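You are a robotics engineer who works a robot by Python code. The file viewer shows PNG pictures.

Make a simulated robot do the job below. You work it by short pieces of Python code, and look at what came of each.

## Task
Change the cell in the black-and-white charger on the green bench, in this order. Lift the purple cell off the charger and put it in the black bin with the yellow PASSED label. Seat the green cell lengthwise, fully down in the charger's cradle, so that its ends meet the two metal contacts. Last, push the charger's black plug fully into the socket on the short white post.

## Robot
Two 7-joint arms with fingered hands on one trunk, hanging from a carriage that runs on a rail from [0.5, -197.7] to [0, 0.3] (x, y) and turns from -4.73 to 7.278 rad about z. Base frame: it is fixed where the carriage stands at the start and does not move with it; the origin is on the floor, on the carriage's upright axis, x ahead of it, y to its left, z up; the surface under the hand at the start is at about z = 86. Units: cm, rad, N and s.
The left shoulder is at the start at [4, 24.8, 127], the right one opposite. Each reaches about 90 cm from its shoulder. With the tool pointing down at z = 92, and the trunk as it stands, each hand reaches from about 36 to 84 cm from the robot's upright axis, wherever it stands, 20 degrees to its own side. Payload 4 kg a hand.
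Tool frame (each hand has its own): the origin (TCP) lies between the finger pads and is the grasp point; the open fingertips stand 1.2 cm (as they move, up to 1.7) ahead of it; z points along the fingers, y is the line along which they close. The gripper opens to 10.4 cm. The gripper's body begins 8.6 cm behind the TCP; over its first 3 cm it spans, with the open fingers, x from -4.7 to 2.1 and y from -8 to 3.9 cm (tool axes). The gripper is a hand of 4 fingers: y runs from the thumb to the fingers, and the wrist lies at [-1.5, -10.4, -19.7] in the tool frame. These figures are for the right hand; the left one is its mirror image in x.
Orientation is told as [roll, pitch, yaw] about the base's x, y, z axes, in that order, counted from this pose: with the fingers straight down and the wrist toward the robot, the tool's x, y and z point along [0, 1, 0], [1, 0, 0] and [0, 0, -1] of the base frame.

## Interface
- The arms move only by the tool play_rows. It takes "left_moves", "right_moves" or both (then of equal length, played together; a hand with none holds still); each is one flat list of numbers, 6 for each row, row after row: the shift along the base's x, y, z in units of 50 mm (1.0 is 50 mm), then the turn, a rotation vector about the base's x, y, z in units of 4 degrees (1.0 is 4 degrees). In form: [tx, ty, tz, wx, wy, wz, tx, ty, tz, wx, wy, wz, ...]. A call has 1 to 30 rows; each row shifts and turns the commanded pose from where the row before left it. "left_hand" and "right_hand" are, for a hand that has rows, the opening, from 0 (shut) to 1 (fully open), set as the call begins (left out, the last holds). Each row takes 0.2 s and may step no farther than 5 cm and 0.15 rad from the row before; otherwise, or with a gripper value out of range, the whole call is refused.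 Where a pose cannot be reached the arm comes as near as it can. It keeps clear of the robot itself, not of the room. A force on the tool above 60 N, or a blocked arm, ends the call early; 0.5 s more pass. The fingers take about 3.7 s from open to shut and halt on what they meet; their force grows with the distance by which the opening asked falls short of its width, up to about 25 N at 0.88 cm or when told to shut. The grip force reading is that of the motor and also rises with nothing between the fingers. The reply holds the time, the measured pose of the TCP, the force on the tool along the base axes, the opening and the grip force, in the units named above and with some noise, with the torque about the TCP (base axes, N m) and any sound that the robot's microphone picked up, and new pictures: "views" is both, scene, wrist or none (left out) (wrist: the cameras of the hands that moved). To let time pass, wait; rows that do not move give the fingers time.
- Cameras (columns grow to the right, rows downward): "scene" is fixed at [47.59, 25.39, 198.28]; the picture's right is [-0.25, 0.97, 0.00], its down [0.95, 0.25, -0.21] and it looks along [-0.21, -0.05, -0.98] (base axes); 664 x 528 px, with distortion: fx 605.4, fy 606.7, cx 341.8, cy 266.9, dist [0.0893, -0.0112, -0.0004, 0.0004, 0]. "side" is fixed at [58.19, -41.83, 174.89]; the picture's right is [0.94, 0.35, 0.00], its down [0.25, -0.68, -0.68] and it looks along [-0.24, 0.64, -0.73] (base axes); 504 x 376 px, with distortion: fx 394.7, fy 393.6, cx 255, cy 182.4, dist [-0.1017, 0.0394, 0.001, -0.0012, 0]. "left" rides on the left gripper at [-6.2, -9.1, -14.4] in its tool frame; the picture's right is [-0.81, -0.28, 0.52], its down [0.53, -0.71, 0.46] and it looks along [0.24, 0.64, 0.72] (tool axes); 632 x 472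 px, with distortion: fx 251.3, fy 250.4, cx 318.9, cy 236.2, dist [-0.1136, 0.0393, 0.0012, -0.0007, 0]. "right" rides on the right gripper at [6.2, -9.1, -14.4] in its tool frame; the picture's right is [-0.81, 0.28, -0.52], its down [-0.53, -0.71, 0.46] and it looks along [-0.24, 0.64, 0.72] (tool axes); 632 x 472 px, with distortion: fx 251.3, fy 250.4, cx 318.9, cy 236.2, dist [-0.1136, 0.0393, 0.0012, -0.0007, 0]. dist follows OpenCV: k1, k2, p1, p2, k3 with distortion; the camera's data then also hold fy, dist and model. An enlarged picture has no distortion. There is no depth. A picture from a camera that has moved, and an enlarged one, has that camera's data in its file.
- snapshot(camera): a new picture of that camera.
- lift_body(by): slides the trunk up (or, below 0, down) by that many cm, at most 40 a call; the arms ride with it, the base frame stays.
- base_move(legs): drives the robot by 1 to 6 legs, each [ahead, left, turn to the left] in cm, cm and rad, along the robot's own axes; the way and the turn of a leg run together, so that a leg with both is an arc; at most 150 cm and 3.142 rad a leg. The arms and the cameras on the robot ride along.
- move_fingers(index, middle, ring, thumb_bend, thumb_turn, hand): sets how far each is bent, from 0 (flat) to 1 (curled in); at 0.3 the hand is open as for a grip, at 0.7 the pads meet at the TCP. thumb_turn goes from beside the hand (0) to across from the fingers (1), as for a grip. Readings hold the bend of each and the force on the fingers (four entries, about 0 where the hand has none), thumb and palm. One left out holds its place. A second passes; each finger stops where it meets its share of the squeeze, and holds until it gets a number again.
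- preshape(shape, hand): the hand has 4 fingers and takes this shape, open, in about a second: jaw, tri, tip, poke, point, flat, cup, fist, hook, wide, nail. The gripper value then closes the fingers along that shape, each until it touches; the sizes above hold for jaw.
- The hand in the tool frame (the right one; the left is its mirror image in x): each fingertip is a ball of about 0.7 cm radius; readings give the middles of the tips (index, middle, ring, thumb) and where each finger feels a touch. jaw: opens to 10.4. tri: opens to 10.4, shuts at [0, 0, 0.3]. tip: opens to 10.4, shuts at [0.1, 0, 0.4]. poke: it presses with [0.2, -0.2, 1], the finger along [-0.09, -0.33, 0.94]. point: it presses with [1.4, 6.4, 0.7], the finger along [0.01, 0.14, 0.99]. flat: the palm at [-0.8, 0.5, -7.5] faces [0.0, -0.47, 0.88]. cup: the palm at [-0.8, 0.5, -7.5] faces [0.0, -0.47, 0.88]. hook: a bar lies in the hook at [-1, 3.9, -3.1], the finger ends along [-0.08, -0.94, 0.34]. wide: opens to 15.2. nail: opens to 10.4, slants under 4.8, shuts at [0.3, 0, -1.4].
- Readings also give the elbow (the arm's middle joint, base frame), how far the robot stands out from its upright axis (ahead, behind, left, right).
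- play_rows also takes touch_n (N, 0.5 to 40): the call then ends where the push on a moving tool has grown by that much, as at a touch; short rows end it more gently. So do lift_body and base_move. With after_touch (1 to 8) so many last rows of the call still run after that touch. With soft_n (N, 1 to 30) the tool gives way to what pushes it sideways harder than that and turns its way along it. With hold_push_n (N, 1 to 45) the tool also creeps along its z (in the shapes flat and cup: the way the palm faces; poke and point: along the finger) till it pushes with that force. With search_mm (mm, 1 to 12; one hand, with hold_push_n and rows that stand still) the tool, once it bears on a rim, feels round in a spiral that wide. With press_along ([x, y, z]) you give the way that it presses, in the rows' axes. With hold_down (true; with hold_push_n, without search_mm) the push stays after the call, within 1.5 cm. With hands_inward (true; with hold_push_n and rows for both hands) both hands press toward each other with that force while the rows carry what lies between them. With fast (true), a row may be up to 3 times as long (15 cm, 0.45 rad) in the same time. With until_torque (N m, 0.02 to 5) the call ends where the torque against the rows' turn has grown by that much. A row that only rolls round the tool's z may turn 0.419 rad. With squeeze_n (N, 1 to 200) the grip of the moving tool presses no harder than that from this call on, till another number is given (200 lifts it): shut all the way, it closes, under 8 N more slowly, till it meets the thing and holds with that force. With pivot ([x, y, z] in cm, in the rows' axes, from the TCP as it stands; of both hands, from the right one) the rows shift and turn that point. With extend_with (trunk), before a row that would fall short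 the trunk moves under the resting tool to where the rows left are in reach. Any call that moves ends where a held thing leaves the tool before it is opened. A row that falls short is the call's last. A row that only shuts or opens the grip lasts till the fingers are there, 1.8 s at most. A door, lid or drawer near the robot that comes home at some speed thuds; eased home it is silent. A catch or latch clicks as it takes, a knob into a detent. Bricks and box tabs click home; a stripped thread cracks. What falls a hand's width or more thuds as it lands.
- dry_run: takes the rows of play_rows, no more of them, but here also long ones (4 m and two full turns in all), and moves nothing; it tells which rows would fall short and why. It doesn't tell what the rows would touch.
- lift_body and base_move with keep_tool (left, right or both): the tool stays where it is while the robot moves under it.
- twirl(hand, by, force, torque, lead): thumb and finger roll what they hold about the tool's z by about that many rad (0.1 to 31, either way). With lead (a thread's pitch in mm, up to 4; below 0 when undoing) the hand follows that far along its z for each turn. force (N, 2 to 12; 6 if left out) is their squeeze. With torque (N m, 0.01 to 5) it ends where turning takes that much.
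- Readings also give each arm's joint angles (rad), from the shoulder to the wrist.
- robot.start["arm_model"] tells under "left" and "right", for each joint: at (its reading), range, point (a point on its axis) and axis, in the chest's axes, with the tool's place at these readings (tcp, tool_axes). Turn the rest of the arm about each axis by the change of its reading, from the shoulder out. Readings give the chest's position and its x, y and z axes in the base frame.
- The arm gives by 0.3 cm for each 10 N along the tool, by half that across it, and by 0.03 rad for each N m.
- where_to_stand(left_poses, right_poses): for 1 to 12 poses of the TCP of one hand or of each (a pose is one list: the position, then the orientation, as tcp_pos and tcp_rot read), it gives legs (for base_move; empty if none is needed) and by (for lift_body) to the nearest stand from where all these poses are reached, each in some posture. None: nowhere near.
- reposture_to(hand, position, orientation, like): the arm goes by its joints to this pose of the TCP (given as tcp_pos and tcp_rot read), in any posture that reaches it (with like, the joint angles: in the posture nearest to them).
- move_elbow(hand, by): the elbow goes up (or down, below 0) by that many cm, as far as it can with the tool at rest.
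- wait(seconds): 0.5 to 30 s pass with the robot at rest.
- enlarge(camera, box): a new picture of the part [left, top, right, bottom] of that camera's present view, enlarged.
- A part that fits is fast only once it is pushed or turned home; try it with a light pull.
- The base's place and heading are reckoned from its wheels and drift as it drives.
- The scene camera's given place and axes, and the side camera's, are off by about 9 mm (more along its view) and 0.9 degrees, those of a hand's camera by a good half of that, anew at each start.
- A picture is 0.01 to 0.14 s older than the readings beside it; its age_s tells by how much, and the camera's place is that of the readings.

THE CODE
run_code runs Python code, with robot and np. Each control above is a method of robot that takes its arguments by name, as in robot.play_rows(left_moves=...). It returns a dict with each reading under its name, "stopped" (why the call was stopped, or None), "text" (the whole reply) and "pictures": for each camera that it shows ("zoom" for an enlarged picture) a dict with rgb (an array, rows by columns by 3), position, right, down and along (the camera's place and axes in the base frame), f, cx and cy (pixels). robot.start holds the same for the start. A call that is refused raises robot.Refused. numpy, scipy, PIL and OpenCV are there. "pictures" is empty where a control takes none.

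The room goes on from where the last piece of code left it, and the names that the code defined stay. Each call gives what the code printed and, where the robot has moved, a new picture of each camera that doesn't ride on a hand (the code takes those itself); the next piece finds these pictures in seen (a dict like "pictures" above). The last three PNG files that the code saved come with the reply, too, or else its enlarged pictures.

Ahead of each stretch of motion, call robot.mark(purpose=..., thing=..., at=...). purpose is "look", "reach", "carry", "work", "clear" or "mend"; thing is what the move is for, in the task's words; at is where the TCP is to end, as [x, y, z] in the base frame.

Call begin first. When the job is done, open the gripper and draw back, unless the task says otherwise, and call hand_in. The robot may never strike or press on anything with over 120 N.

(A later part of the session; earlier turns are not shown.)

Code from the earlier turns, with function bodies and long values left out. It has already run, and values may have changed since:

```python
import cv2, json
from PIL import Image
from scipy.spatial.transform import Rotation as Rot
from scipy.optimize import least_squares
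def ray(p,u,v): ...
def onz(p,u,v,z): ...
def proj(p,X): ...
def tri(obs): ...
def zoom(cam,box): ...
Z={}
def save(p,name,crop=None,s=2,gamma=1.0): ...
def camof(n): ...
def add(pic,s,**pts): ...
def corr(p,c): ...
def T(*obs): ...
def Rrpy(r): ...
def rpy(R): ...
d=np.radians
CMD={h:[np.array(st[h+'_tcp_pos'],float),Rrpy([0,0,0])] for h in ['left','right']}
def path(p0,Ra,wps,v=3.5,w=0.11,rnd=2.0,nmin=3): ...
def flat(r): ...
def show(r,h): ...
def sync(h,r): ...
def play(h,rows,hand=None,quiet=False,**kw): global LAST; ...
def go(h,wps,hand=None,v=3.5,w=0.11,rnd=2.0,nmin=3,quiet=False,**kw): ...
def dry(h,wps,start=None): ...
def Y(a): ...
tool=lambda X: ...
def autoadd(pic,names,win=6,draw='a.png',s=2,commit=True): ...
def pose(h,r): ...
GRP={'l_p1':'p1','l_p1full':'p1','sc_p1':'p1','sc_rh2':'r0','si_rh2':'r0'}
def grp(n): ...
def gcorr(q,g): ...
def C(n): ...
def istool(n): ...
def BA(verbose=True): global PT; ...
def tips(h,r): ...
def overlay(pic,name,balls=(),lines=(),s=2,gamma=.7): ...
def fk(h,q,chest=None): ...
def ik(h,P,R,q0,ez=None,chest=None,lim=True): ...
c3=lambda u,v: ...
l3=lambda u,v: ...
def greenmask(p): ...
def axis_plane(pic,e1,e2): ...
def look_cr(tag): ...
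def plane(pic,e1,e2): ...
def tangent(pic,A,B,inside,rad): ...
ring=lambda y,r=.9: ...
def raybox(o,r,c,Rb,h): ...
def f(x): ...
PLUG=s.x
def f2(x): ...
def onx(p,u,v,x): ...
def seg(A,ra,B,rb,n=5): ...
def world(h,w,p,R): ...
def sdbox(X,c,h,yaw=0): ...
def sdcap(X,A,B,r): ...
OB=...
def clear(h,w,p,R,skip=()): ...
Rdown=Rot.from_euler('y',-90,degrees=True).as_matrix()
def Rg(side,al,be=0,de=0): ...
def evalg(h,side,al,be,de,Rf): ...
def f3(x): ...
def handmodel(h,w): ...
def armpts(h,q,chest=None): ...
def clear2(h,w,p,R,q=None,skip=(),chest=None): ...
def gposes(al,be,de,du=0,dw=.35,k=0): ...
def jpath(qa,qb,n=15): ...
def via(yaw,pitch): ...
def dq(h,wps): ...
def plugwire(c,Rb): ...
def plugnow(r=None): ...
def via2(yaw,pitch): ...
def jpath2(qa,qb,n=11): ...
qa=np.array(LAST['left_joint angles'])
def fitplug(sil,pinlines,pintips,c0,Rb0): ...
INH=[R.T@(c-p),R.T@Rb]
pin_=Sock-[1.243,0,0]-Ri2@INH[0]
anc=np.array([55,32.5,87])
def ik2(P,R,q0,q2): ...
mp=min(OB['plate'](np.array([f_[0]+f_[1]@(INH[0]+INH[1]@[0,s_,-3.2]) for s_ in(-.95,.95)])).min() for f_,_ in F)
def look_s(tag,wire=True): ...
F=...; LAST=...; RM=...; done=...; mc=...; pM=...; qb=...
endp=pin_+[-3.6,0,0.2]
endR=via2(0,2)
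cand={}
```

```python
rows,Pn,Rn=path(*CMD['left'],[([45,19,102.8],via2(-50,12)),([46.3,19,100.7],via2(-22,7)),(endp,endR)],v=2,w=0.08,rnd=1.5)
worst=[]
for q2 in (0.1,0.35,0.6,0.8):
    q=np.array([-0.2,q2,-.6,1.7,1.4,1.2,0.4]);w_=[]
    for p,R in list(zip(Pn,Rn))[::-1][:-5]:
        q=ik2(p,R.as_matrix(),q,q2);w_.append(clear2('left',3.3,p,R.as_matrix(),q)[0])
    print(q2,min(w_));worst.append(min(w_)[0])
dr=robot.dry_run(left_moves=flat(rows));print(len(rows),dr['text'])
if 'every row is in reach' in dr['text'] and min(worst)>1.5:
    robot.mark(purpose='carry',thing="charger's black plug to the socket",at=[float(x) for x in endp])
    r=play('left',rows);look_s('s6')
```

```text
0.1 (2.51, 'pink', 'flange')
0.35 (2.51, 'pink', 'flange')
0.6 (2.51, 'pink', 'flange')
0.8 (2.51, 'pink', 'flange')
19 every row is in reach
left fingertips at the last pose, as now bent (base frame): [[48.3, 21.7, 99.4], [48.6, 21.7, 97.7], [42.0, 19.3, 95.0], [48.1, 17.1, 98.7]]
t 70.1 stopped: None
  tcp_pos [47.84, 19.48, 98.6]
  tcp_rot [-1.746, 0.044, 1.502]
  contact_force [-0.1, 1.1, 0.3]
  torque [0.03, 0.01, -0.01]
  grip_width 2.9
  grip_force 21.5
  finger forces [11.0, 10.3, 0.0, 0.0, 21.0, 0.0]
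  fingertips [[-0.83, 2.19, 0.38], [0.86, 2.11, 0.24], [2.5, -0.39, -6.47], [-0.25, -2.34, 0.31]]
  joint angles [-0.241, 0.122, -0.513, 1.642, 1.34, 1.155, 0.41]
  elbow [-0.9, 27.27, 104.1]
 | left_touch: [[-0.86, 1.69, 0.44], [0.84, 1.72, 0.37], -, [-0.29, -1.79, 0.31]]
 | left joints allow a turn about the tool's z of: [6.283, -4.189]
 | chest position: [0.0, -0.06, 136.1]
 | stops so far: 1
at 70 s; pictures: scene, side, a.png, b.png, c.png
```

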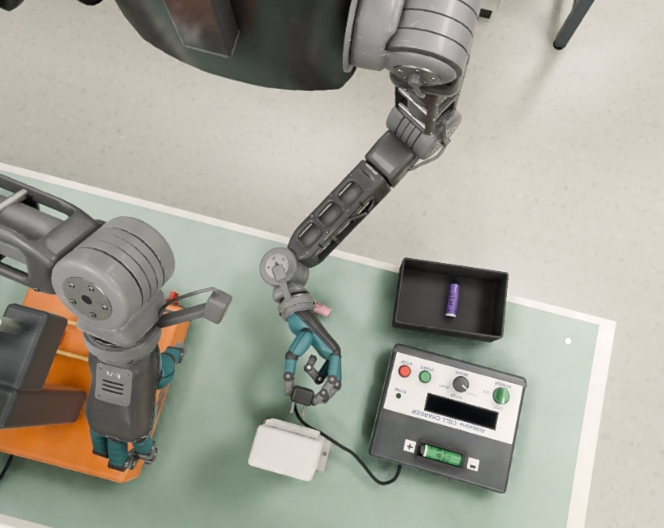

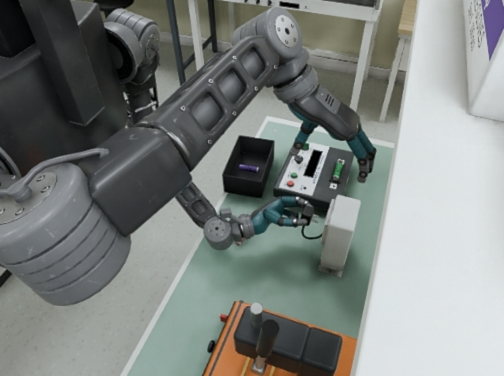

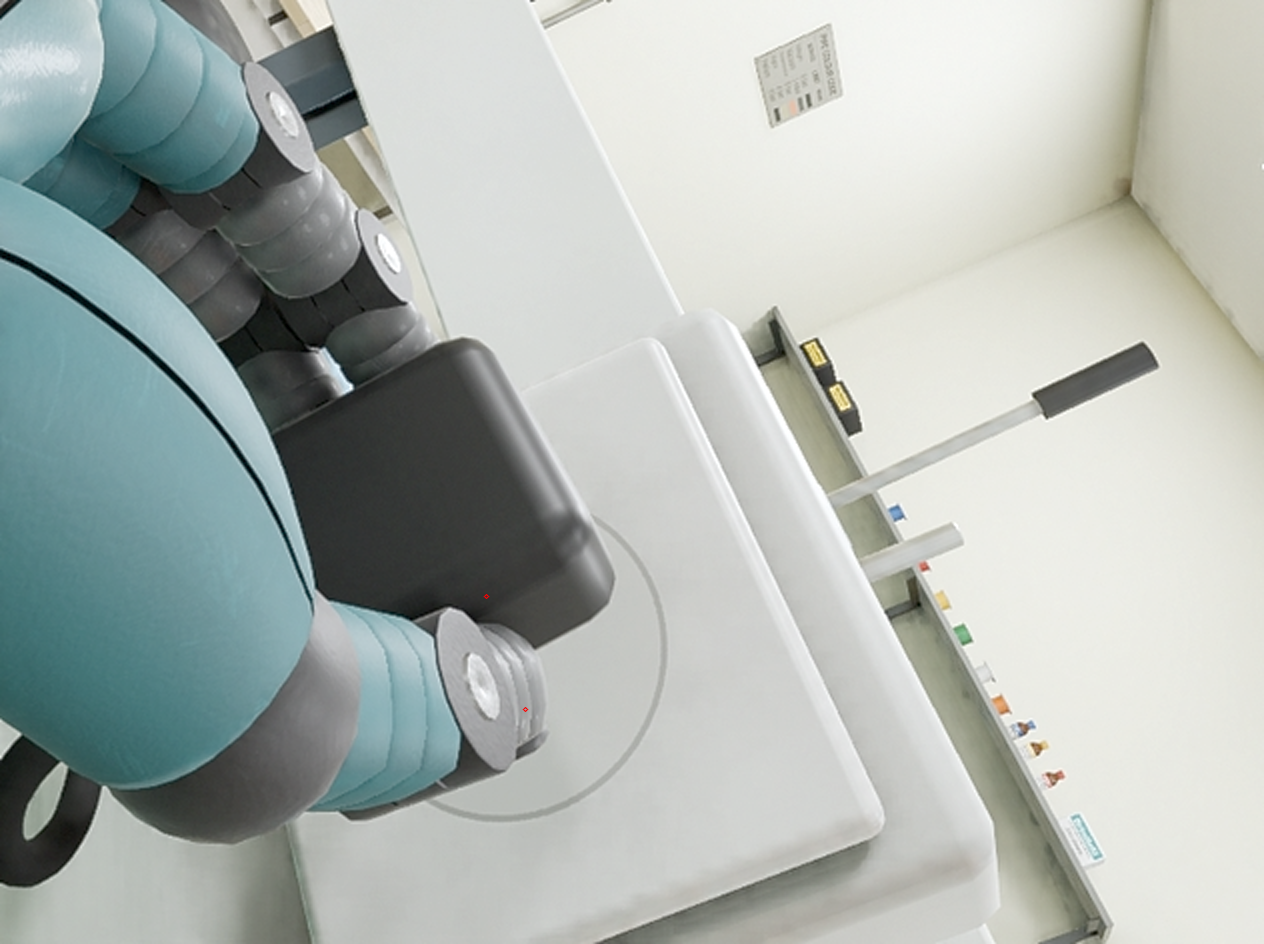

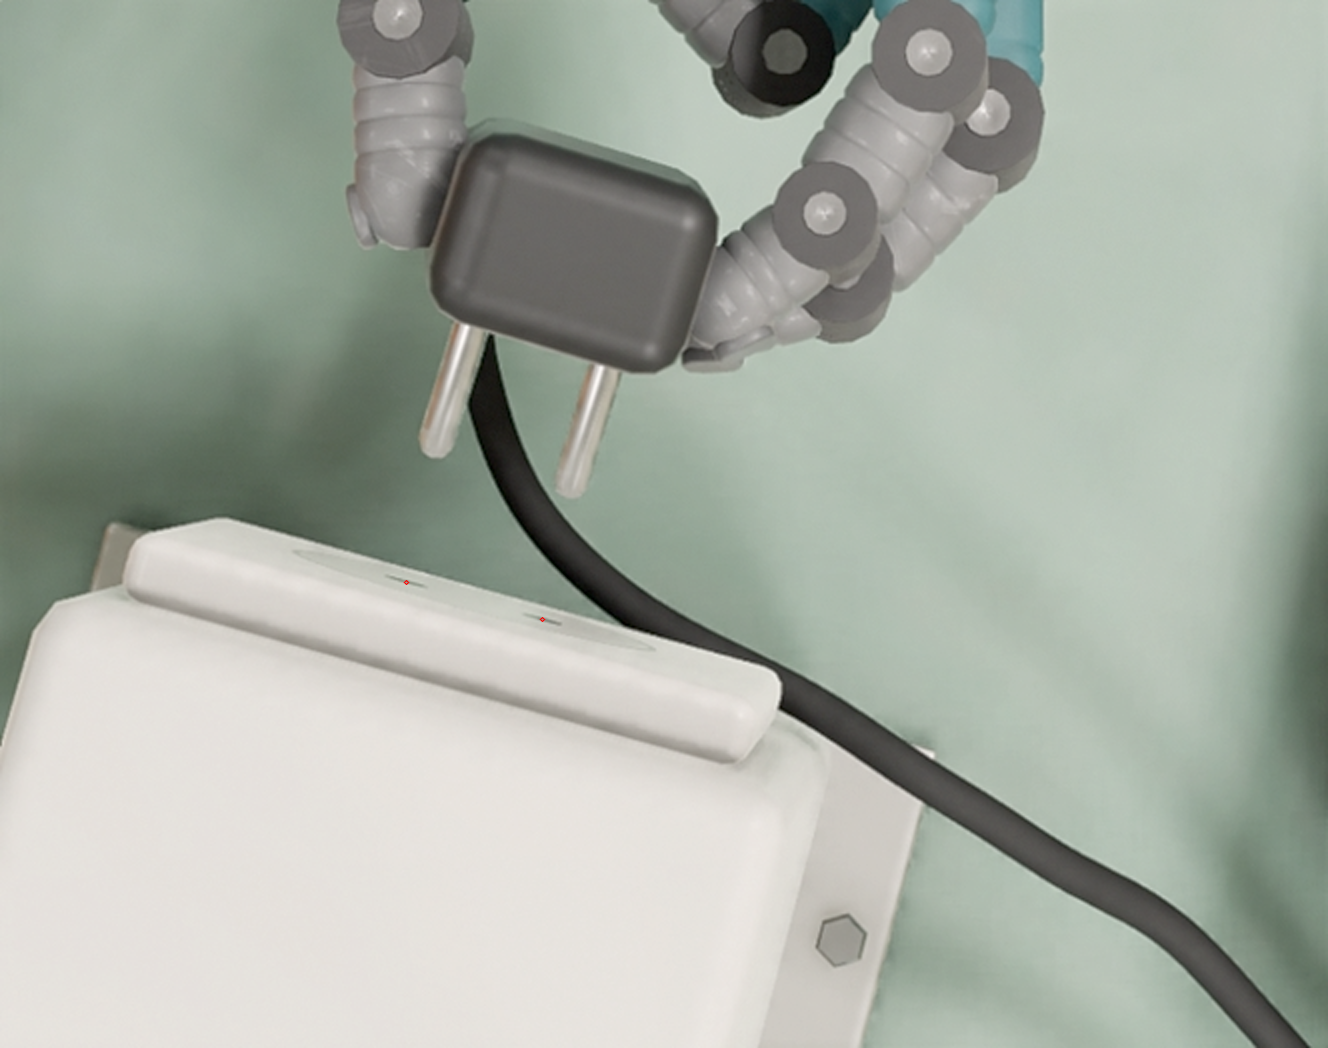

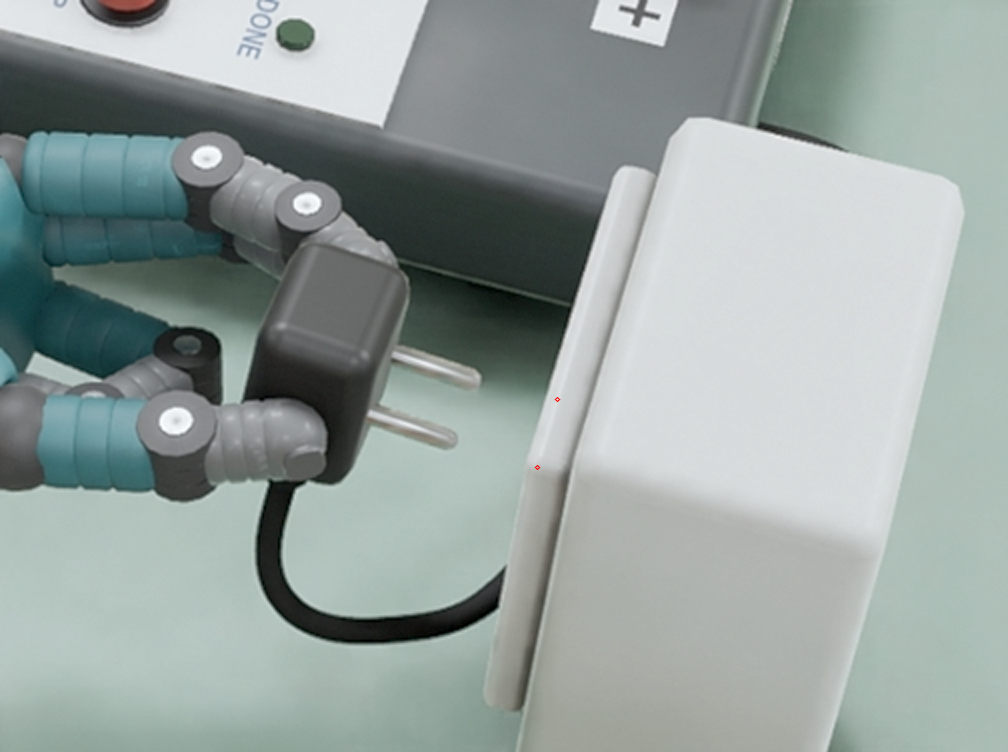

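```python
R_s6=LAST
add('l_s5',2,hL=(689.5,384),hR=(732,477));GRP['l_s5']='s4'
BA(['hL','hR'])
Sock=(PT['hL']+PT['hR'])/2
def circ(pic,uvs):
    W=np.array([onx(C(pic),(u+.5)/2-.5,(v+.5)/2-.5,Sock[0])[1:] for u,v in uvs])
    s=least_squares(lambda x:np.linalg.norm(W-x[:2],axis=1)-x[2],[19.5,98.4,2.5]);s2=least_squares(lambda x:np.linalg.norm(W-x[:2],axis=1)-2.5,[19.5,98.4]);return s.x,s2.x
print(circ('l_s5',[(579,390),(680,304),(858,458),(760,549),(620,483),(805,358)]),circ('l_s6',[(600,521),(645,575),(664,650),(632,748),(570,803),(505,820),(435,805)]))
c,Rb=fitplug([('sc_s6',2,[(436,240),(712,262),(540,349),(560,130),(660,158)]),('si_s6',2,[(360,254),(272,297),(248,375),(366,425),(388,355)]),('l_s6',2,[(300,420),(420,354),(515,388),(585,505),(560,636)])],
 [('sc_s6',2,-1,(470,330)),('sc_s6',2,-1,(438,432)),('sc_s6',2,1,(603,374)),('sc_s6',2,1,(574,472)),('si_s6',2,-1,(378,416)),('si_s6',2,-1,(442,436)),('si_s6',2,1,(400,355)),('si_s6',2,1,(465,376))],
 [('sc_s6',2,-1,(432,458)),('sc_s6',2,1,(567,498)),('si_s6',2,-1,(457,441)),('si_s6',2,1,(480,381))],*plugnow())
print('tips',c+Rb@[0,.95,-3.15],c+Rb@[0,-.95,-3.15],'rot err',np.degrees(Rot.from_matrix(Rdown@Rb.T).as_rotvec()))
print(T(('sc_s6',432/2,458/2),('si_s6',457/2,441/2)),T(('sc_s6',567/2,498/2),('si_s6',480/2,381/2)))
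print('plate yaw',onz(C('sc_s6'),235/2,520/2,94.3),onz(C('sc_s6'),762/2,665/2,94.3))
_,p,R=pose('left',LAST);INH=[R.T@(c-p),R.T@Rb];Ri2=Rdown@INH[1].T;pin_=Sock-[1.243,0,0]-Ri2@INH[0];print(pin_,np.degrees(rpy(Ri2)))
for k in (2,1,0,-.5):
    q=ik2(pin_-[k,0,0],Ri2,np.array(LAST['left_joint angles']),.12);print(clear2('left',3.3,pin_-[k,0,0],Ri2,q)[:4])
```

```text
scene [ 1.14  -0.088 -1.533] [ 0.289 -0.351 -0.259]
side [-0.142 -0.061 -0.087] [ 0.428 -0.438  0.654]
left [-0.128  0.292 -0.088] [ 0.592 -0.27   0.13 ]
right [-0.51   0.164 -0.802] [ 0.141 -0.111 -0.04 ]
l0 [-0.017  0.012  0.027] [-0.029 -0.016  0.073]
p1 [-0.008  0.001 -0.076] [ 0.114 -0.051  0.055]
p3 [0.012 0.004 0.03 ] [ 0.046 -0.071 -0.069]
p8 [-0.026  0.041  0.028] [ 0.  0. -0.]
q3 [ 0.01  -0.009 -0.051] [-0.109 -0.359 -0.151]
q6 [-0.075 -0.05   0.03 ] [-0.018  0.046  0.062]
r0 [ 0.084 -0.028 -0.007] [ 0.012 -0.006  0.02 ]
s1 [-0.006 -0.038  0.017] [ 0.06   0.027 -0.027]
s2 [ 0.056  0.088 -0.003] [-0. -0. -0.]
s4 [-0.018 -0.016 -0.013] [-0.005  0.029 -0.031]
hL [52.947 20.46  98.413] [0.041 0.036 0.079]
hR [52.955 18.56  98.414] [0.042 0.038 0.08 ]
rms 0.5247722184660717
(array([19.518, 98.423,  2.476]), array([19.516, 98.422])) (array([19.556, 98.379,  2.504]), array([19.552, 98.382]))
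fit [ 0.007 -0.049 -0.037] [-7.038  1.49  -1.124] 3.240729525376511 3.9205672066147335
tips [51.239 20.351 98.42 ] [51.2   18.467 98.66 ] rot err [ 7.227 -3.523  1.41 ]
(array([51.299, 18.478, 98.642]), array([0.01, 0.01])) (array([51.347, 20.36 , 98.412]), array([0.01, 0.01]))
plate yaw [52.991 15.701 94.3  ] [52.984 23.346 94.3  ]
[51.48  19.503 98.269] [-103.151   -4.893   87.535]
[(0.36, 'bench', 'drum'), (0.88, 'pink', 'drum'), (2.11, 'plate', 'middle'), (3.06, 'post', 'middle')]
[(0.37, 'bench', 'drum'), (1.11, 'plate', 'middle'), (1.23, 'pink', 'drum'), (2.06, 'post', 'middle')]
[(0.11, 'plate', 'middle'), (0.37, 'bench', 'drum'), (1.06, 'post', 'middle'), (1.32, 'pink', 'drum')]
[(-0.39, 'plate', 'middle'), (0.37, 'bench', 'drum'), (0.56, 'post', 'middle'), (1.27, 'pink', 'drum')]
at 70 s; pictures: none, as the robot has not moved
```

```python
PLUG[8]=1.34
S6=([('sc_s6',2,[(436,240),(712,262),(540,349),(560,130),(660,158)]),('si_s6',2,[(360,254),(272,297),(248,375),(366,425),(388,355)]),('l_s6',2,[(300,420),(420,354),(515,388),(585,505),(560,636)])],
 [('sc_s6',2,-1,(470,330)),('sc_s6',2,-1,(438,432)),('sc_s6',2,1,(603,374)),('sc_s6',2,1,(574,472)),('si_s6',2,-1,(378,416)),('si_s6',2,-1,(442,436)),('si_s6',2,1,(400,355)),('si_s6',2,1,(465,376))],
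 [('sc_s6',2,-1,(432,458)),('sc_s6',2,1,(567,498)),('si_s6',2,-1,(457,441)),('si_s6',2,1,(480,381))])
c,Rb=fitplug(*S6,*plugnow())
print('tips',c+Rb@[0,.95,-3.27],c+Rb@[0,-.95,-3.27],'rot err',np.degrees(Rot.from_matrix(Rdown@Rb.T).as_rotvec()))
_,p,R=pose('left',LAST);INH=[R.T@(c-p),R.T@Rb];Ri2=Rdown@INH[1].T;pin_=Sock-[1.34,0,0]-Ri2@INH[0];print(pin_,np.degrees(rpy(Ri2)))
for q2 in (-.1,.12,.3,.45,.55):
    q=ik2(pin_-[1,0,0],Ri2,np.array(LAST['left_joint angles']),q2);print(q,fk('left',q)[3][5],fk('left',q)[2][5],clear2('left',3.3,pin_-[1,0,0],Ri2,q)[:3])
def hull(pic,c,Rb,name,crop,s=6):
    h=PLUG[6:9]-PLUG[9];sp=np.random.RandomState(0).randn(400,3);sp/=np.linalg.norm(sp,axis=1)[:,None]
    im=(255*(Z[pic]['rgb']/255.)**.6).astype(np.uint8)[crop[1]:crop[3],crop[0]:crop[2]];im=cv2.resize(im,None,fx=s,fy=s,interpolation=cv2.INTER_CUBIC)
    parts=[np.vstack([np.array([a,b,e])*h+PLUG[9]*sp for a in(-1,1) for b in(-1,1) for e in(-1,1)])]+[np.vstack([np.array([0,sg,w_])+.24*sp for w_ in(-1.34,-3.03)]) for sg in(-.95,.95)]
    for P in parts:
        uv=(proj(C(pic),c+P@Rb.T)-crop[:2]+.5)*s-.5;cv2.polylines(im,[cv2.convexHull(np.round(uv).astype(np.int32))],True,(255,255,0),1,cv2.LINE_AA)
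    Image.fromarray(im).save(name)
hull('si_s6',c,Rb,'a.png',[100,105,280,255]);hull('l_s6',c,Rb,'b.png',[110,150,340,350],s=4)
Z['r_s6full']=robot.snapshot(camera='right')['pictures']['right'];GRP['r_s6full']='rn';uv=proj(C('r_s6full'),Sock-[2,0,0])[0]
Z['r_s6']=zoom('right',[int(uv[0]-50),int(uv[1]-40),int(uv[0]+55),int(uv[1]+39)]);GRP['r_s6']='rn';RBOX=[int(uv[0]-50),int(uv[1]-40),int(uv[0]+55),int(uv[1]+39)]
hull('r_s6',c,Rb,'c.png',[0,0,632,472],s=2);print(proj(C('r_s6'),[PT['hL'],PT['hR']])*2)
```

```text
fit [ 0.04  -0.017 -0.001] [-0.036  0.038  0.386] 3.200261277132284 4.539168431683157
tips [51.393 20.353 98.409] [51.367 18.469 98.65 ] rot err [ 7.276 -3.536  1.022]
[51.343 19.52  98.27 ] [-103.136   -4.953   87.148]
[-0.226 -0.1   -0.278  1.481  0.93   1.02   0.57 ] [ 0.099 -0.512  0.853] [31.009 10.573 91.454] [(0.25, 'bench', 'drum'), (1.23, 'pink', 'drum'), (1.24, 'plate', 'middle')]
[-0.133  0.12  -0.526  1.481  1.242  1.216  0.455] [ 0.032 -0.432  0.901] [31.009 10.573 91.454] [(0.36, 'bench', 'drum'), (1.19, 'pink', 'drum'), (1.24, 'plate', 'middle')]
[ 0.009  0.3   -0.789  1.481  1.502  1.423  0.412] [ 0.007 -0.401  0.916] [31.009 10.573 91.454] [(0.41, 'bench', 'drum'), (1.11, 'pink', 'drum'), (1.24, 'plate', 'middle')]
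[ 0.241  0.45  -1.146  1.481  1.79   1.667  0.43 ] [ 0.017 -0.414  0.91 ] [31.009 10.573 91.454] [(0.38, 'bench', 'drum'), (1.16, 'pink', 'drum'), (1.24, 'plate', 'middle')]
[ 0.544  0.508 -1.571  1.481  2.112  1.904  0.527] [ 0.074 -0.483  0.873] [31.008 10.575 91.455] [(0.29, 'bench', 'drum'), (1.24, 'plate', 'middle'), (1.28, 'pink', 'drum')]
[[658.153 318.7  ]
 [783.387 378.254]]
at 70 s; pictures: a.png, b.png, c.png
```

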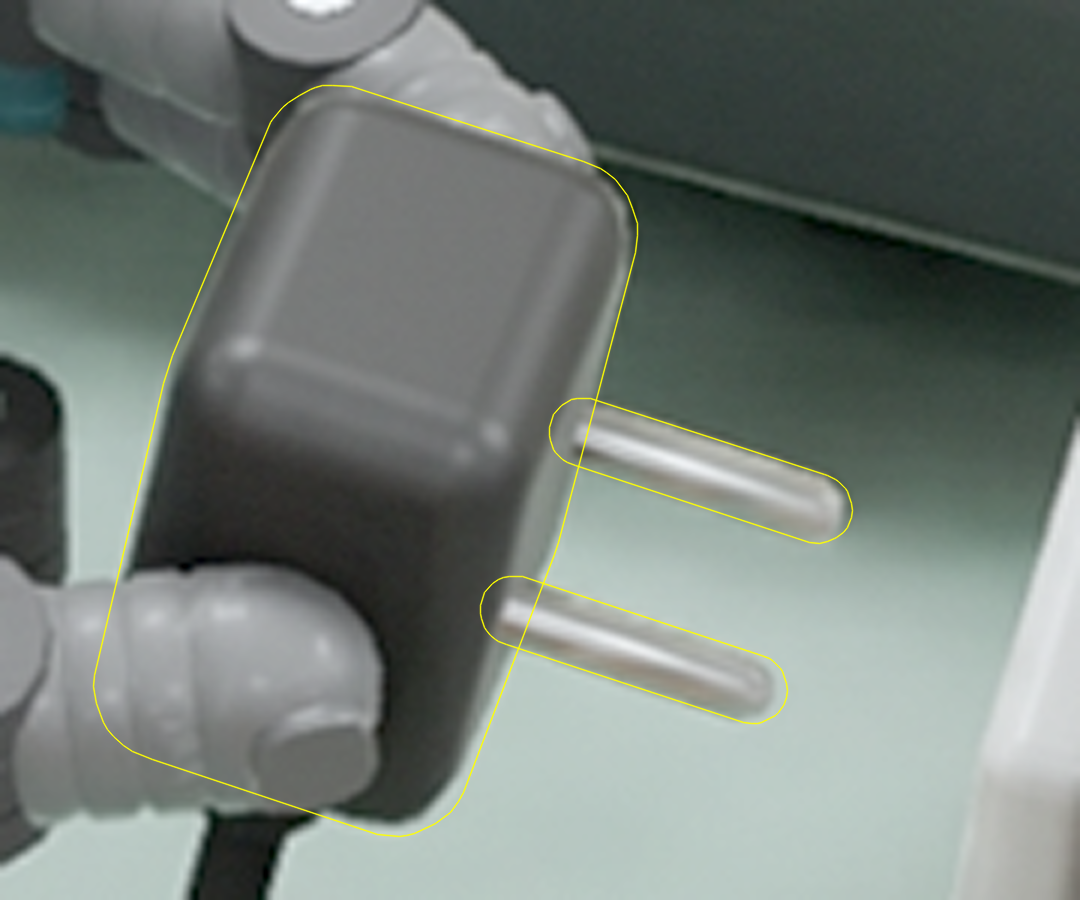

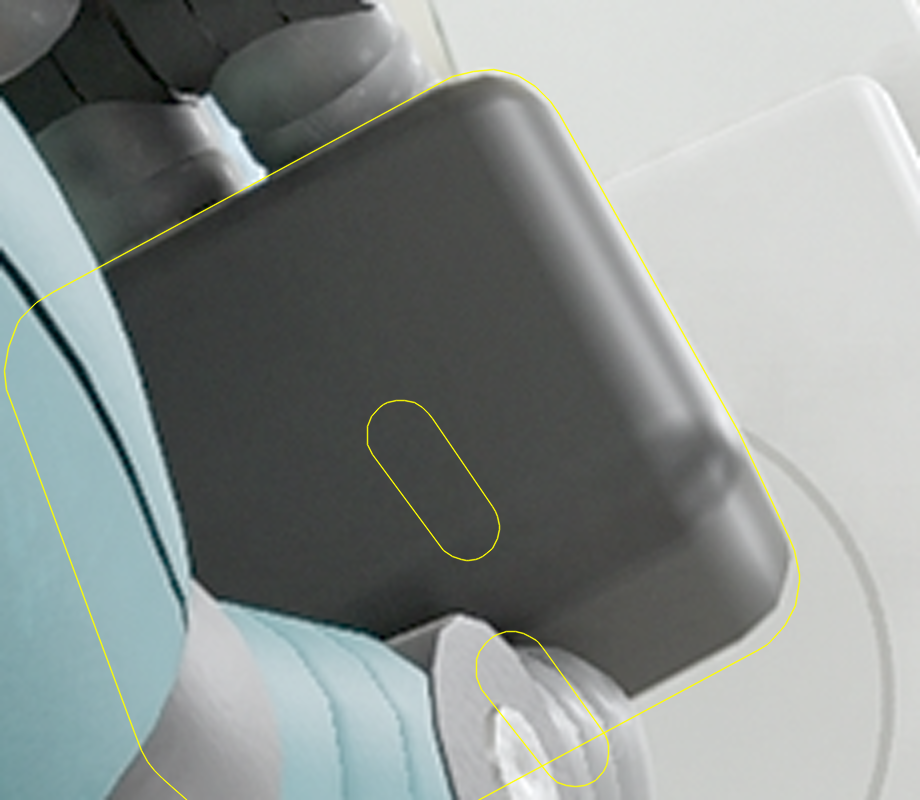

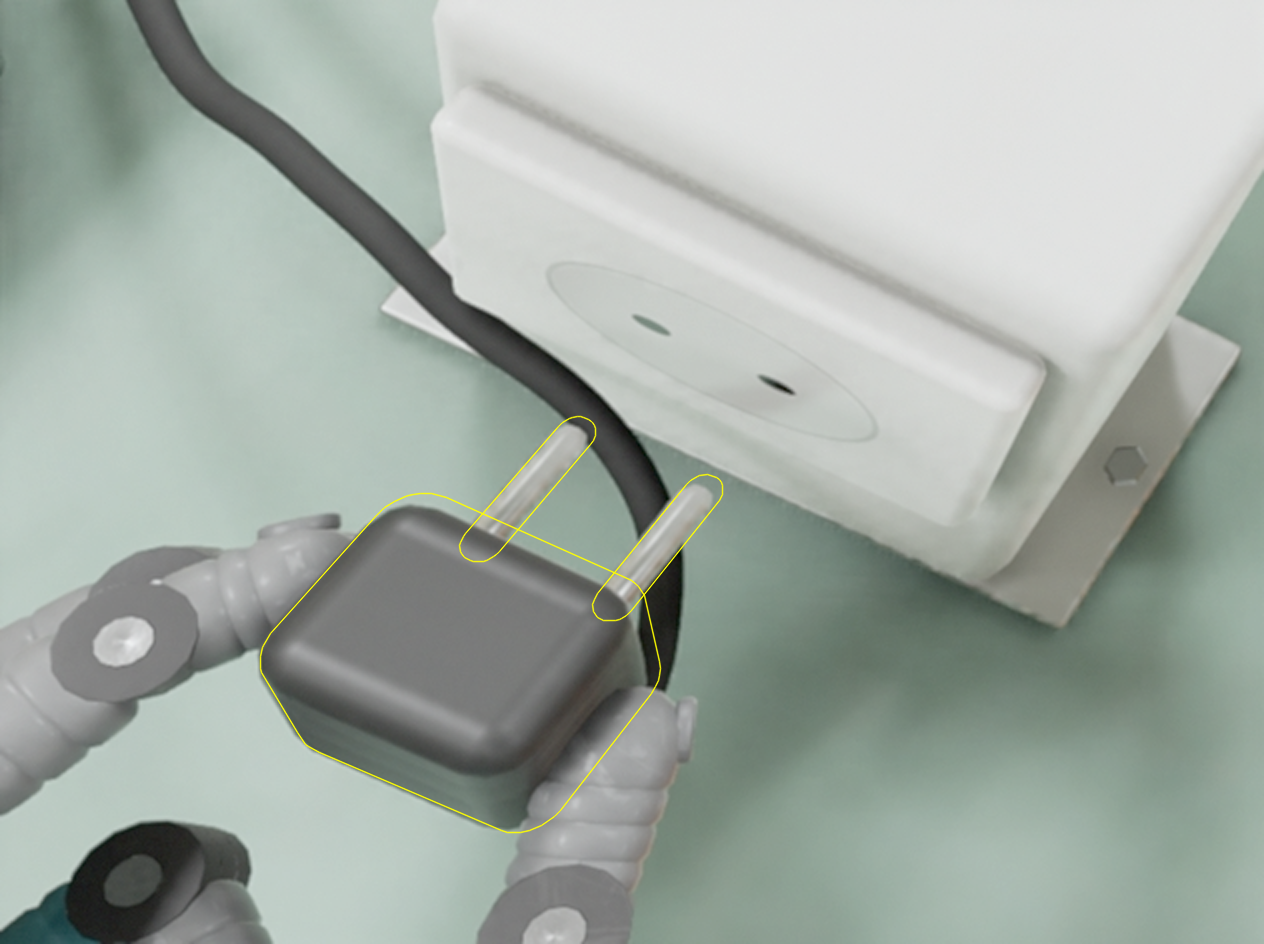

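```python
PLUG[8]=1.25
c,Rb=fitplug(*S6,*plugnow());_,p,R=pose('left',LAST);INH=[R.T@(c-p),R.T@Rb]
add('r_s6',2,hL=(651,325),hR=(777,385),boltR=(1126,466),bFR=(1241,350),bNR=(1060,627),bNL=(381,308))
sync('left',LAST)
tipm=c+Rb@[0,0,-3.17];dR=Rot.from_rotvec(d([6.3,-2.2,1.3])).as_matrix()
tgt=Sock+[-0.3,0,-0.01];pn=tgt+dR@(p-tipm);print(tipm,pn)
q=ik2(pn,dR@R,np.array(LAST['left_joint angles']),.12);print(clear2('left',3.3,pn,dR@R,q)[:3])
robot.mark(purpose='work',thing='push the plug into the socket',at=[float(pn[0]+2.2),float(pn[1]),float(pn[2])])
r=go('left',[(pn,dR@R)],v=0.5,w=0.03,touch_n=4)
def look_s(tag):
    Z['l_'+tag]=zoom('left',[270,190,450,350]);GRP['l_'+tag]=tag
    Z['sc_'+tag]=zoom('scene',[255,375,365,463]);Z['si_'+tag]=zoom('side',[280,185,364,248]);Z['r_'+tag]=zoom('right',RBOX);GRP['r_'+tag]='rn'
    for k,nm in (('r_','a.png'),('sc_','b.png'),('si_','c.png')):
        overlay(k+tag,nm,[(PT['hL'],.03),(PT['hR'],.03)] if k=='si_' else [],[],gamma=.8)
look_s('s7')
```

```text
fit [-0.039  0.014  0.004] [-0.035  0.072 -0.31 ] 3.2396939175339106 3.744801714173009
[51.241 19.41  98.535] [49.25  19.502 98.341]
[(1.09, 'bench', 'drum'), (1.22, 'pink', 'drum'), (2.36, 'plate', 'middle')]
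t 71.8 stopped: None
  tcp_pos [49.35, 19.39, 98.35]
  tcp_rot [-1.778, -0.069, 1.527]
  contact_force [-1.4, -1.4, -0.4]
  torque [-0.08, 0.07, 0.01]
  grip_width 2.9
  grip_force 21.8
  finger forces [10.4, 11.2, 0.1, 0.0, 22.3, 0.0]
  fingertips [[-0.71, 2.16, 0.38], [0.89, 2.1, 0.28], [2.5, -0.39, -6.47], [-0.17, -2.3, 0.27]]
  joint angles [-0.087, 0.234, -0.677, 1.525, 1.417, 1.34, 0.393]
  elbow [3.63, 30.47, 103.93]
 | left_touch: [[-0.76, 1.78, 0.44], [0.96, 1.65, 0.26], -, [-0.13, -1.82, 0.31]]
 | left joints allow a turn about the tool's z of: [6.283, -4.363]
 | chest position: [-0.01, -0.1, 136.13]
 | stops so far: 1
at 74 s; pictures: scene, side, a.png, b.png, c.png
```

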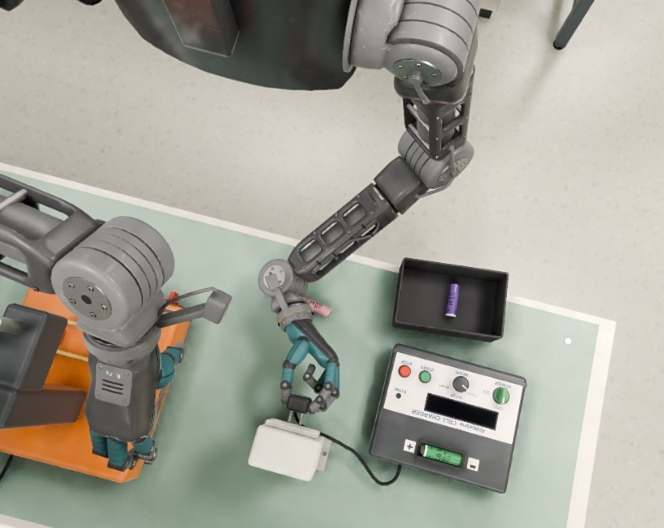

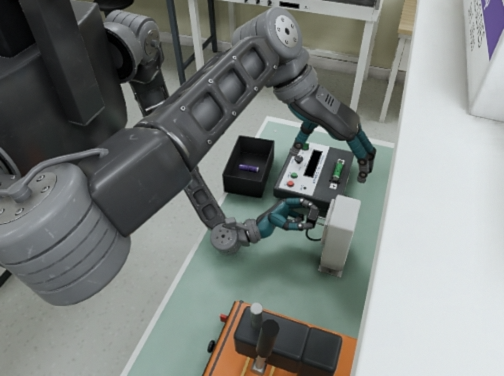

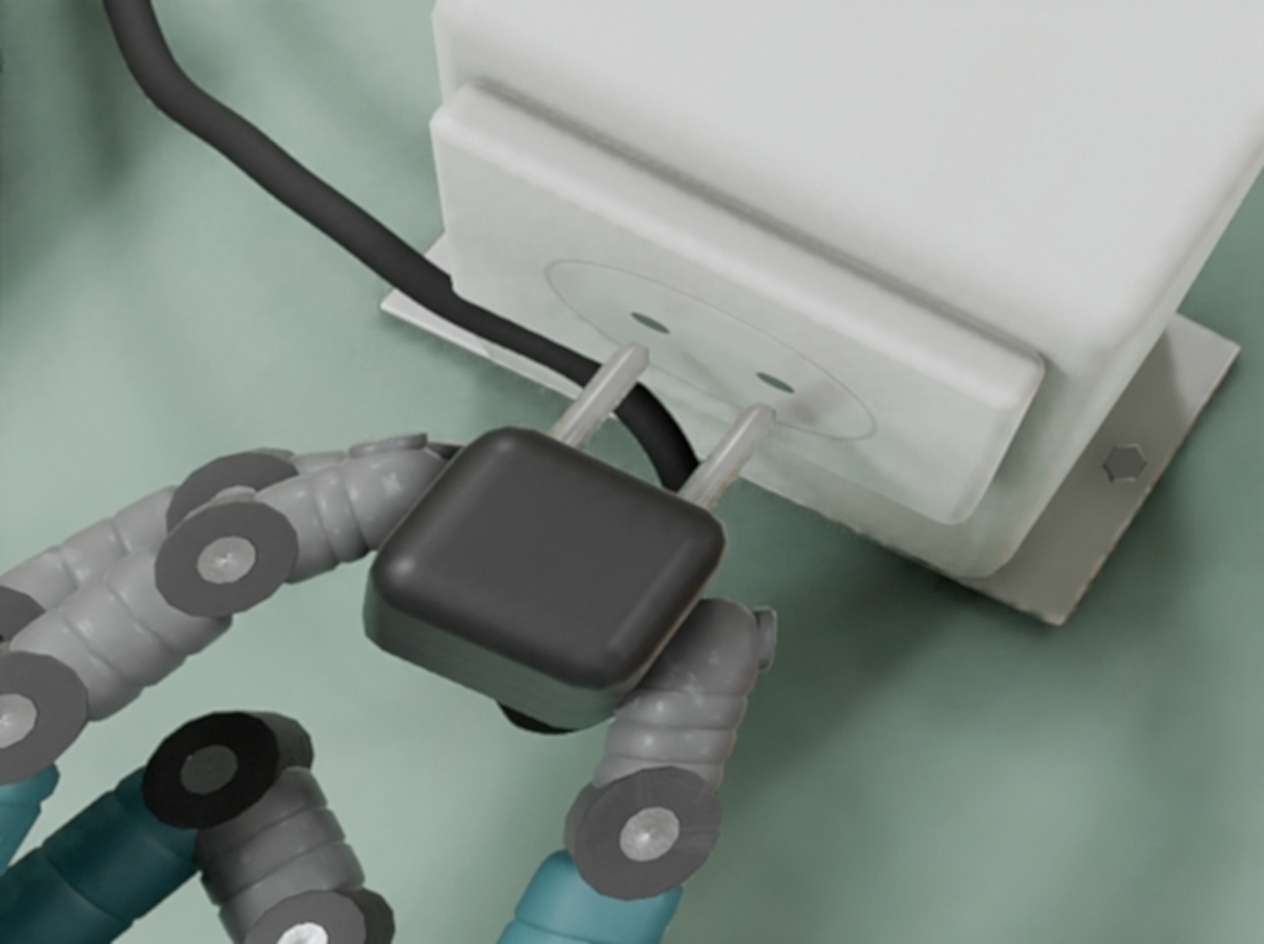

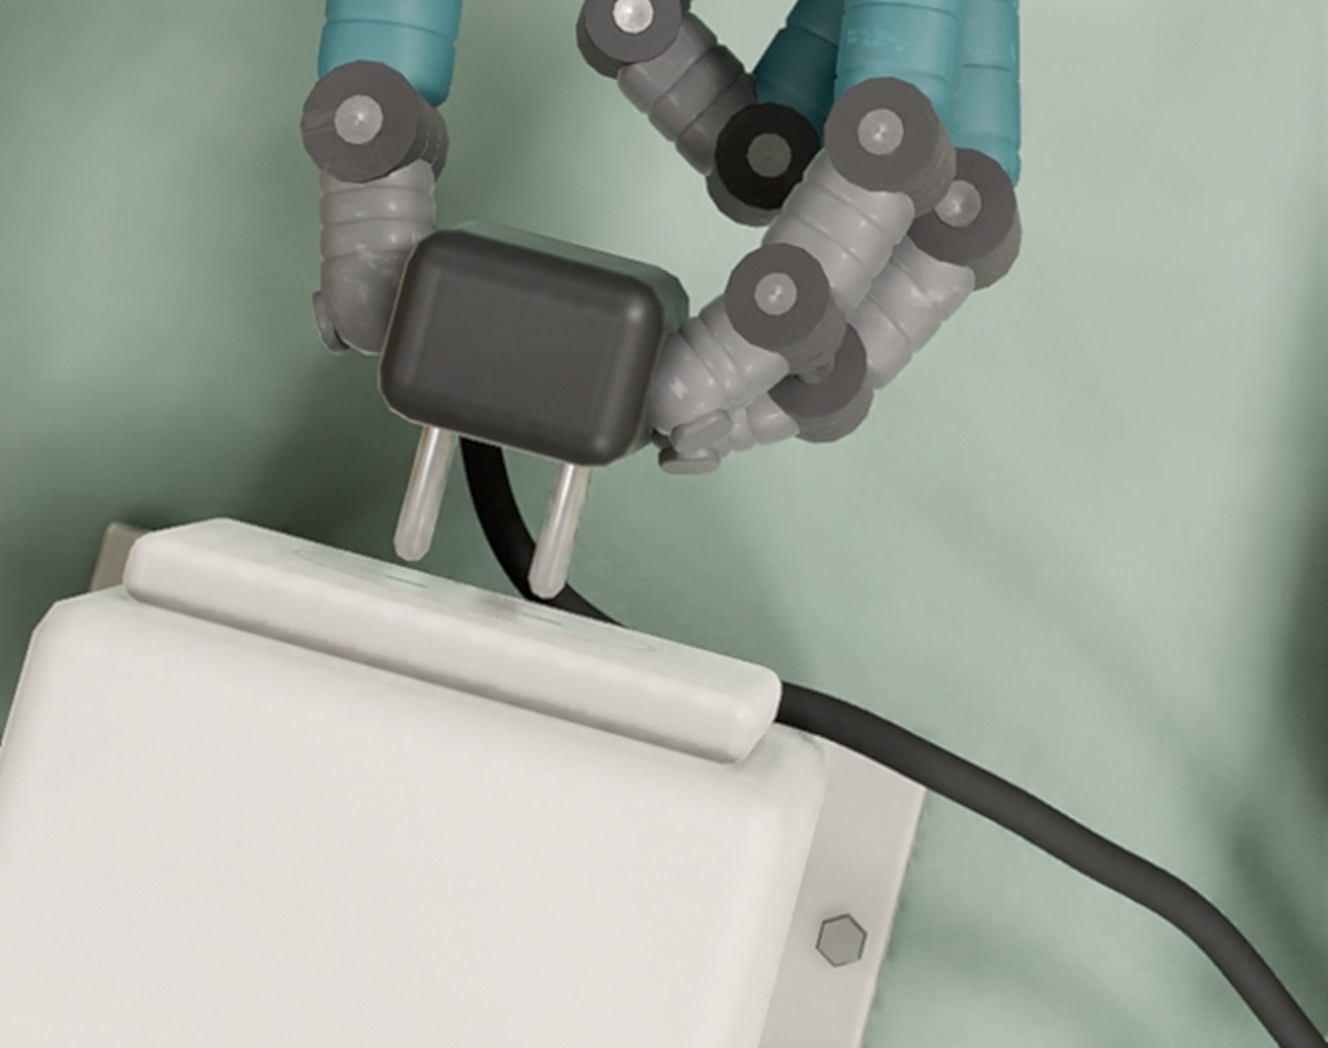

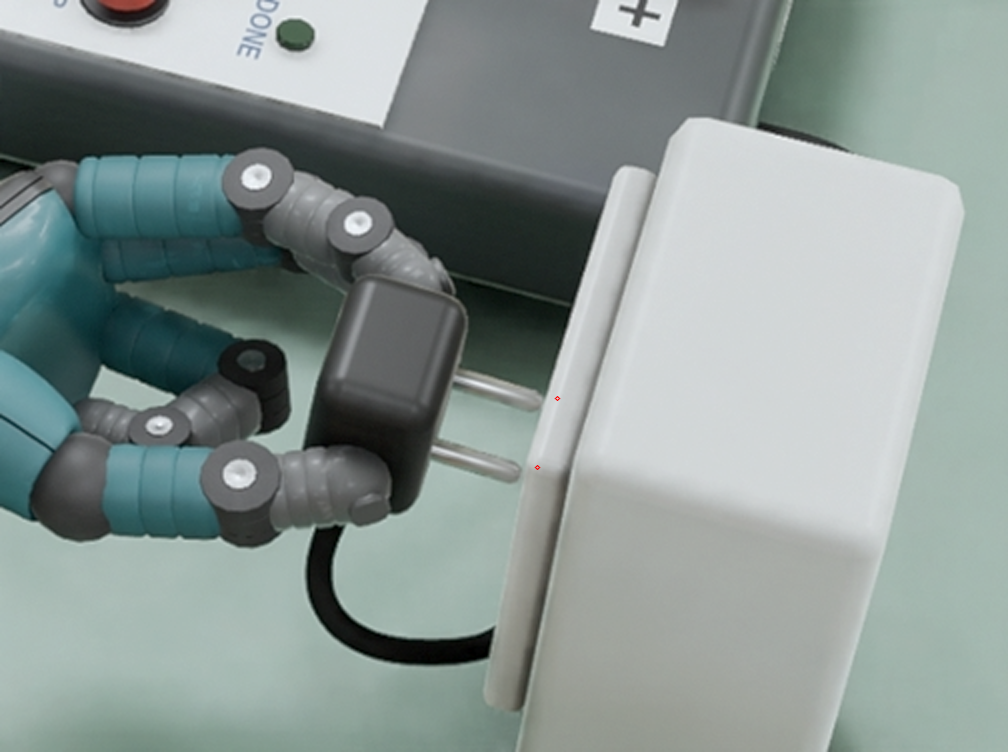

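```python
R_s7=LAST
tR=T(('sc_s7',409/2,560/2),('si_s7',521/2,475/2))[0];tL=T(('sc_s7',543/2,598/2),('si_s7',542/2,403/2))[0]
print(tR,tL,PT['hR']-tR,PT['hL']-tL)
print(clear2('left',3.3,*pose('left',LAST)[1:],np.array(LAST['left_joint angles']))[:3])
c,Rb=plugnow();print(c+Rb@[0,-.95,-3.2],c+Rb@[0,.95,-3.2],np.degrees(Rot.from_matrix(Rdown@Rb.T).as_rotvec()))
overlay('l_s7','a.png',[(Sock+2.49*np.array([0,np.cos(t),np.sin(t)]),.02) for t in np.linspace(0,6.28,25)],plugwire(c,Rb))
Z['si_w7']=zoom('side',[180,195,280,270]);save(Z['si_w7'],'b.png',s=2,gamma=.7)
```

```text
[52.693 18.502 98.079] [52.689 20.388 98.207] [0.262 0.058 0.336] [0.259 0.071 0.206]
[(1.07, 'bench', 'drum'), (1.25, 'pink', 'drum'), (2.26, 'plate', 'middle')]
[52.784 18.454 98.428] [52.779 20.354 98.396] [ 0.961 -1.414 -0.14 ]
at 76 s; pictures: a.png, b.png
```

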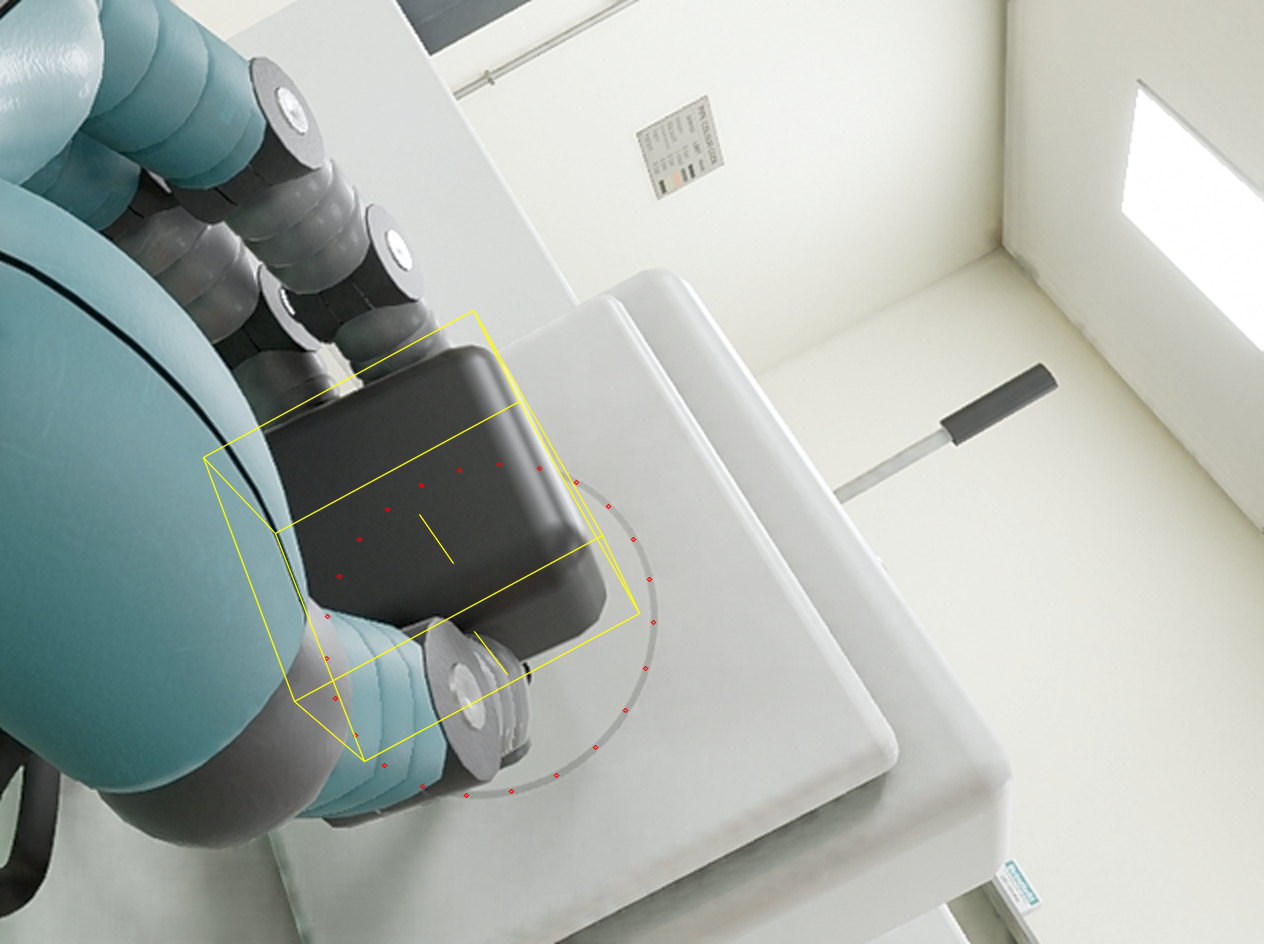

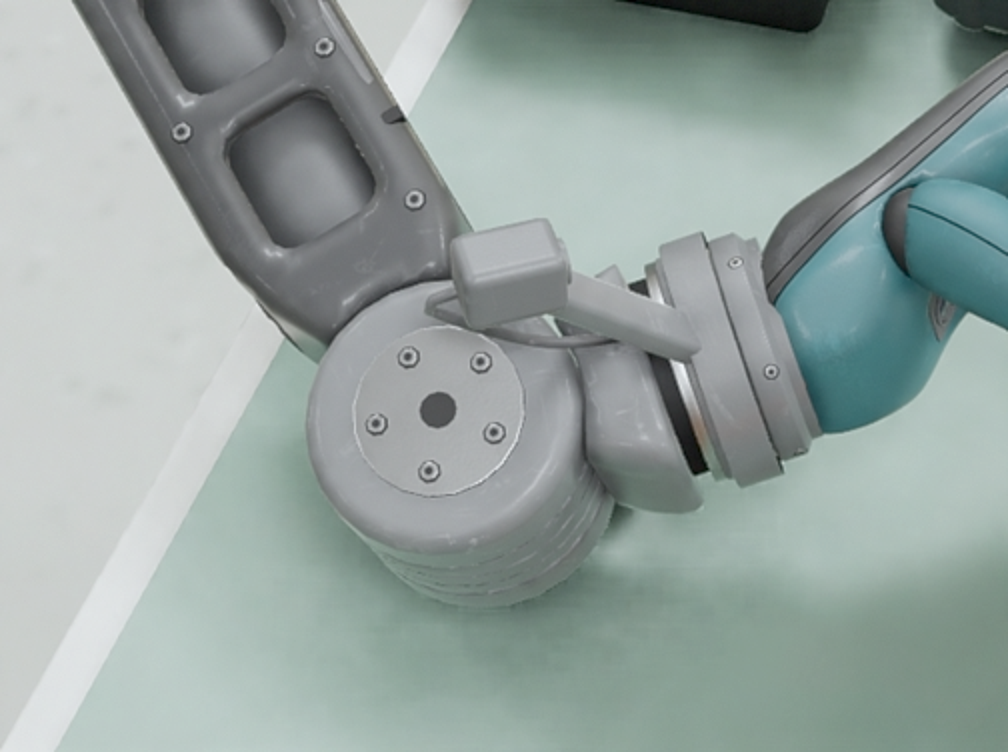

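```python
Z['si_s7b']=zoom('side',[280,185,364,248]);Z['sc_s7b']=zoom('scene',[255,375,365,463])
def shift(a,b,box):
    A=cv2.cvtColor(Z[a]['rgb'],cv2.COLOR_RGB2GRAY);B=cv2.cvtColor(Z[b]['rgb'],cv2.COLOR_RGB2GRAY)
    A=cv2.resize(A,None,fx=4,fy=4,interpolation=cv2.INTER_CUBIC);B=cv2.resize(B,None,fx=4,fy=4,interpolation=cv2.INTER_CUBIC);x0,y0,x1,y1=[2*v for v in box]
    m=cv2.matchTemplate(B[y0-40:y1+40,x0-40:x1+40],A[y0:y1,x0:x1],cv2.TM_CCOEFF_NORMED);_,v,_,l=cv2.minMaxLoc(m);return (np.array(l)-40)/2,round(v,2)
print(shift('si_s7','si_s7b',[420,425,522,490]),shift('si_s7','si_s7b',[440,360,542,415]),shift('sc_s7','sc_s7b',[385,400,460,560]))
c,Rb=fitplug([('sc_s7',2,[(388,340),(500,448),(540,232),(640,259)]),('si_s7',2,[(420,285),(335,330),(311,425),(424,468),(450,380)]),('l_s7',2,[(300,418),(420,362),(515,392),(575,512),(550,647)])],
 [('sc_s7',2,-1,(438,434)),('sc_s7',2,-1,(414,535)),('sc_s7',2,1,(572,472)),('sc_s7',2,1,(549,573)),('si_s7',2,-1,(442,451)),('si_s7',2,-1,(505,470)),('si_s7',2,1,(463,380)),('si_s7',2,1,(527,399))],
 [('sc_s7',2,-1,(409,560)),('sc_s7',2,1,(543,598)),('si_s7',2,-1,(521,475)),('si_s7',2,1,(542,403))],*plugnow())
print('tips',c+Rb@[0,.95,-3.2],c+Rb@[0,-.95,-3.2],'rot err',np.degrees(Rot.from_matrix(Rdown@Rb.T).as_rotvec()))
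hull('si_s7b',c,Rb,'a.png',[130,120,310,270])
```

```text
(array([2., 2.]), 0.99) (array([2. , 2.5]), 0.99) (array([-0.5,  1.5]), 0.99)
fit [-0.092 -0.042 -0.095] [2.634 2.88  1.131] 3.1952384779502414 2.1420148580995724
tips [52.66  20.381 98.187] [52.702 18.483 98.13 ] rot err [-1.663 -4.281 -1.327]
at 76 s; pictures: a.png
```

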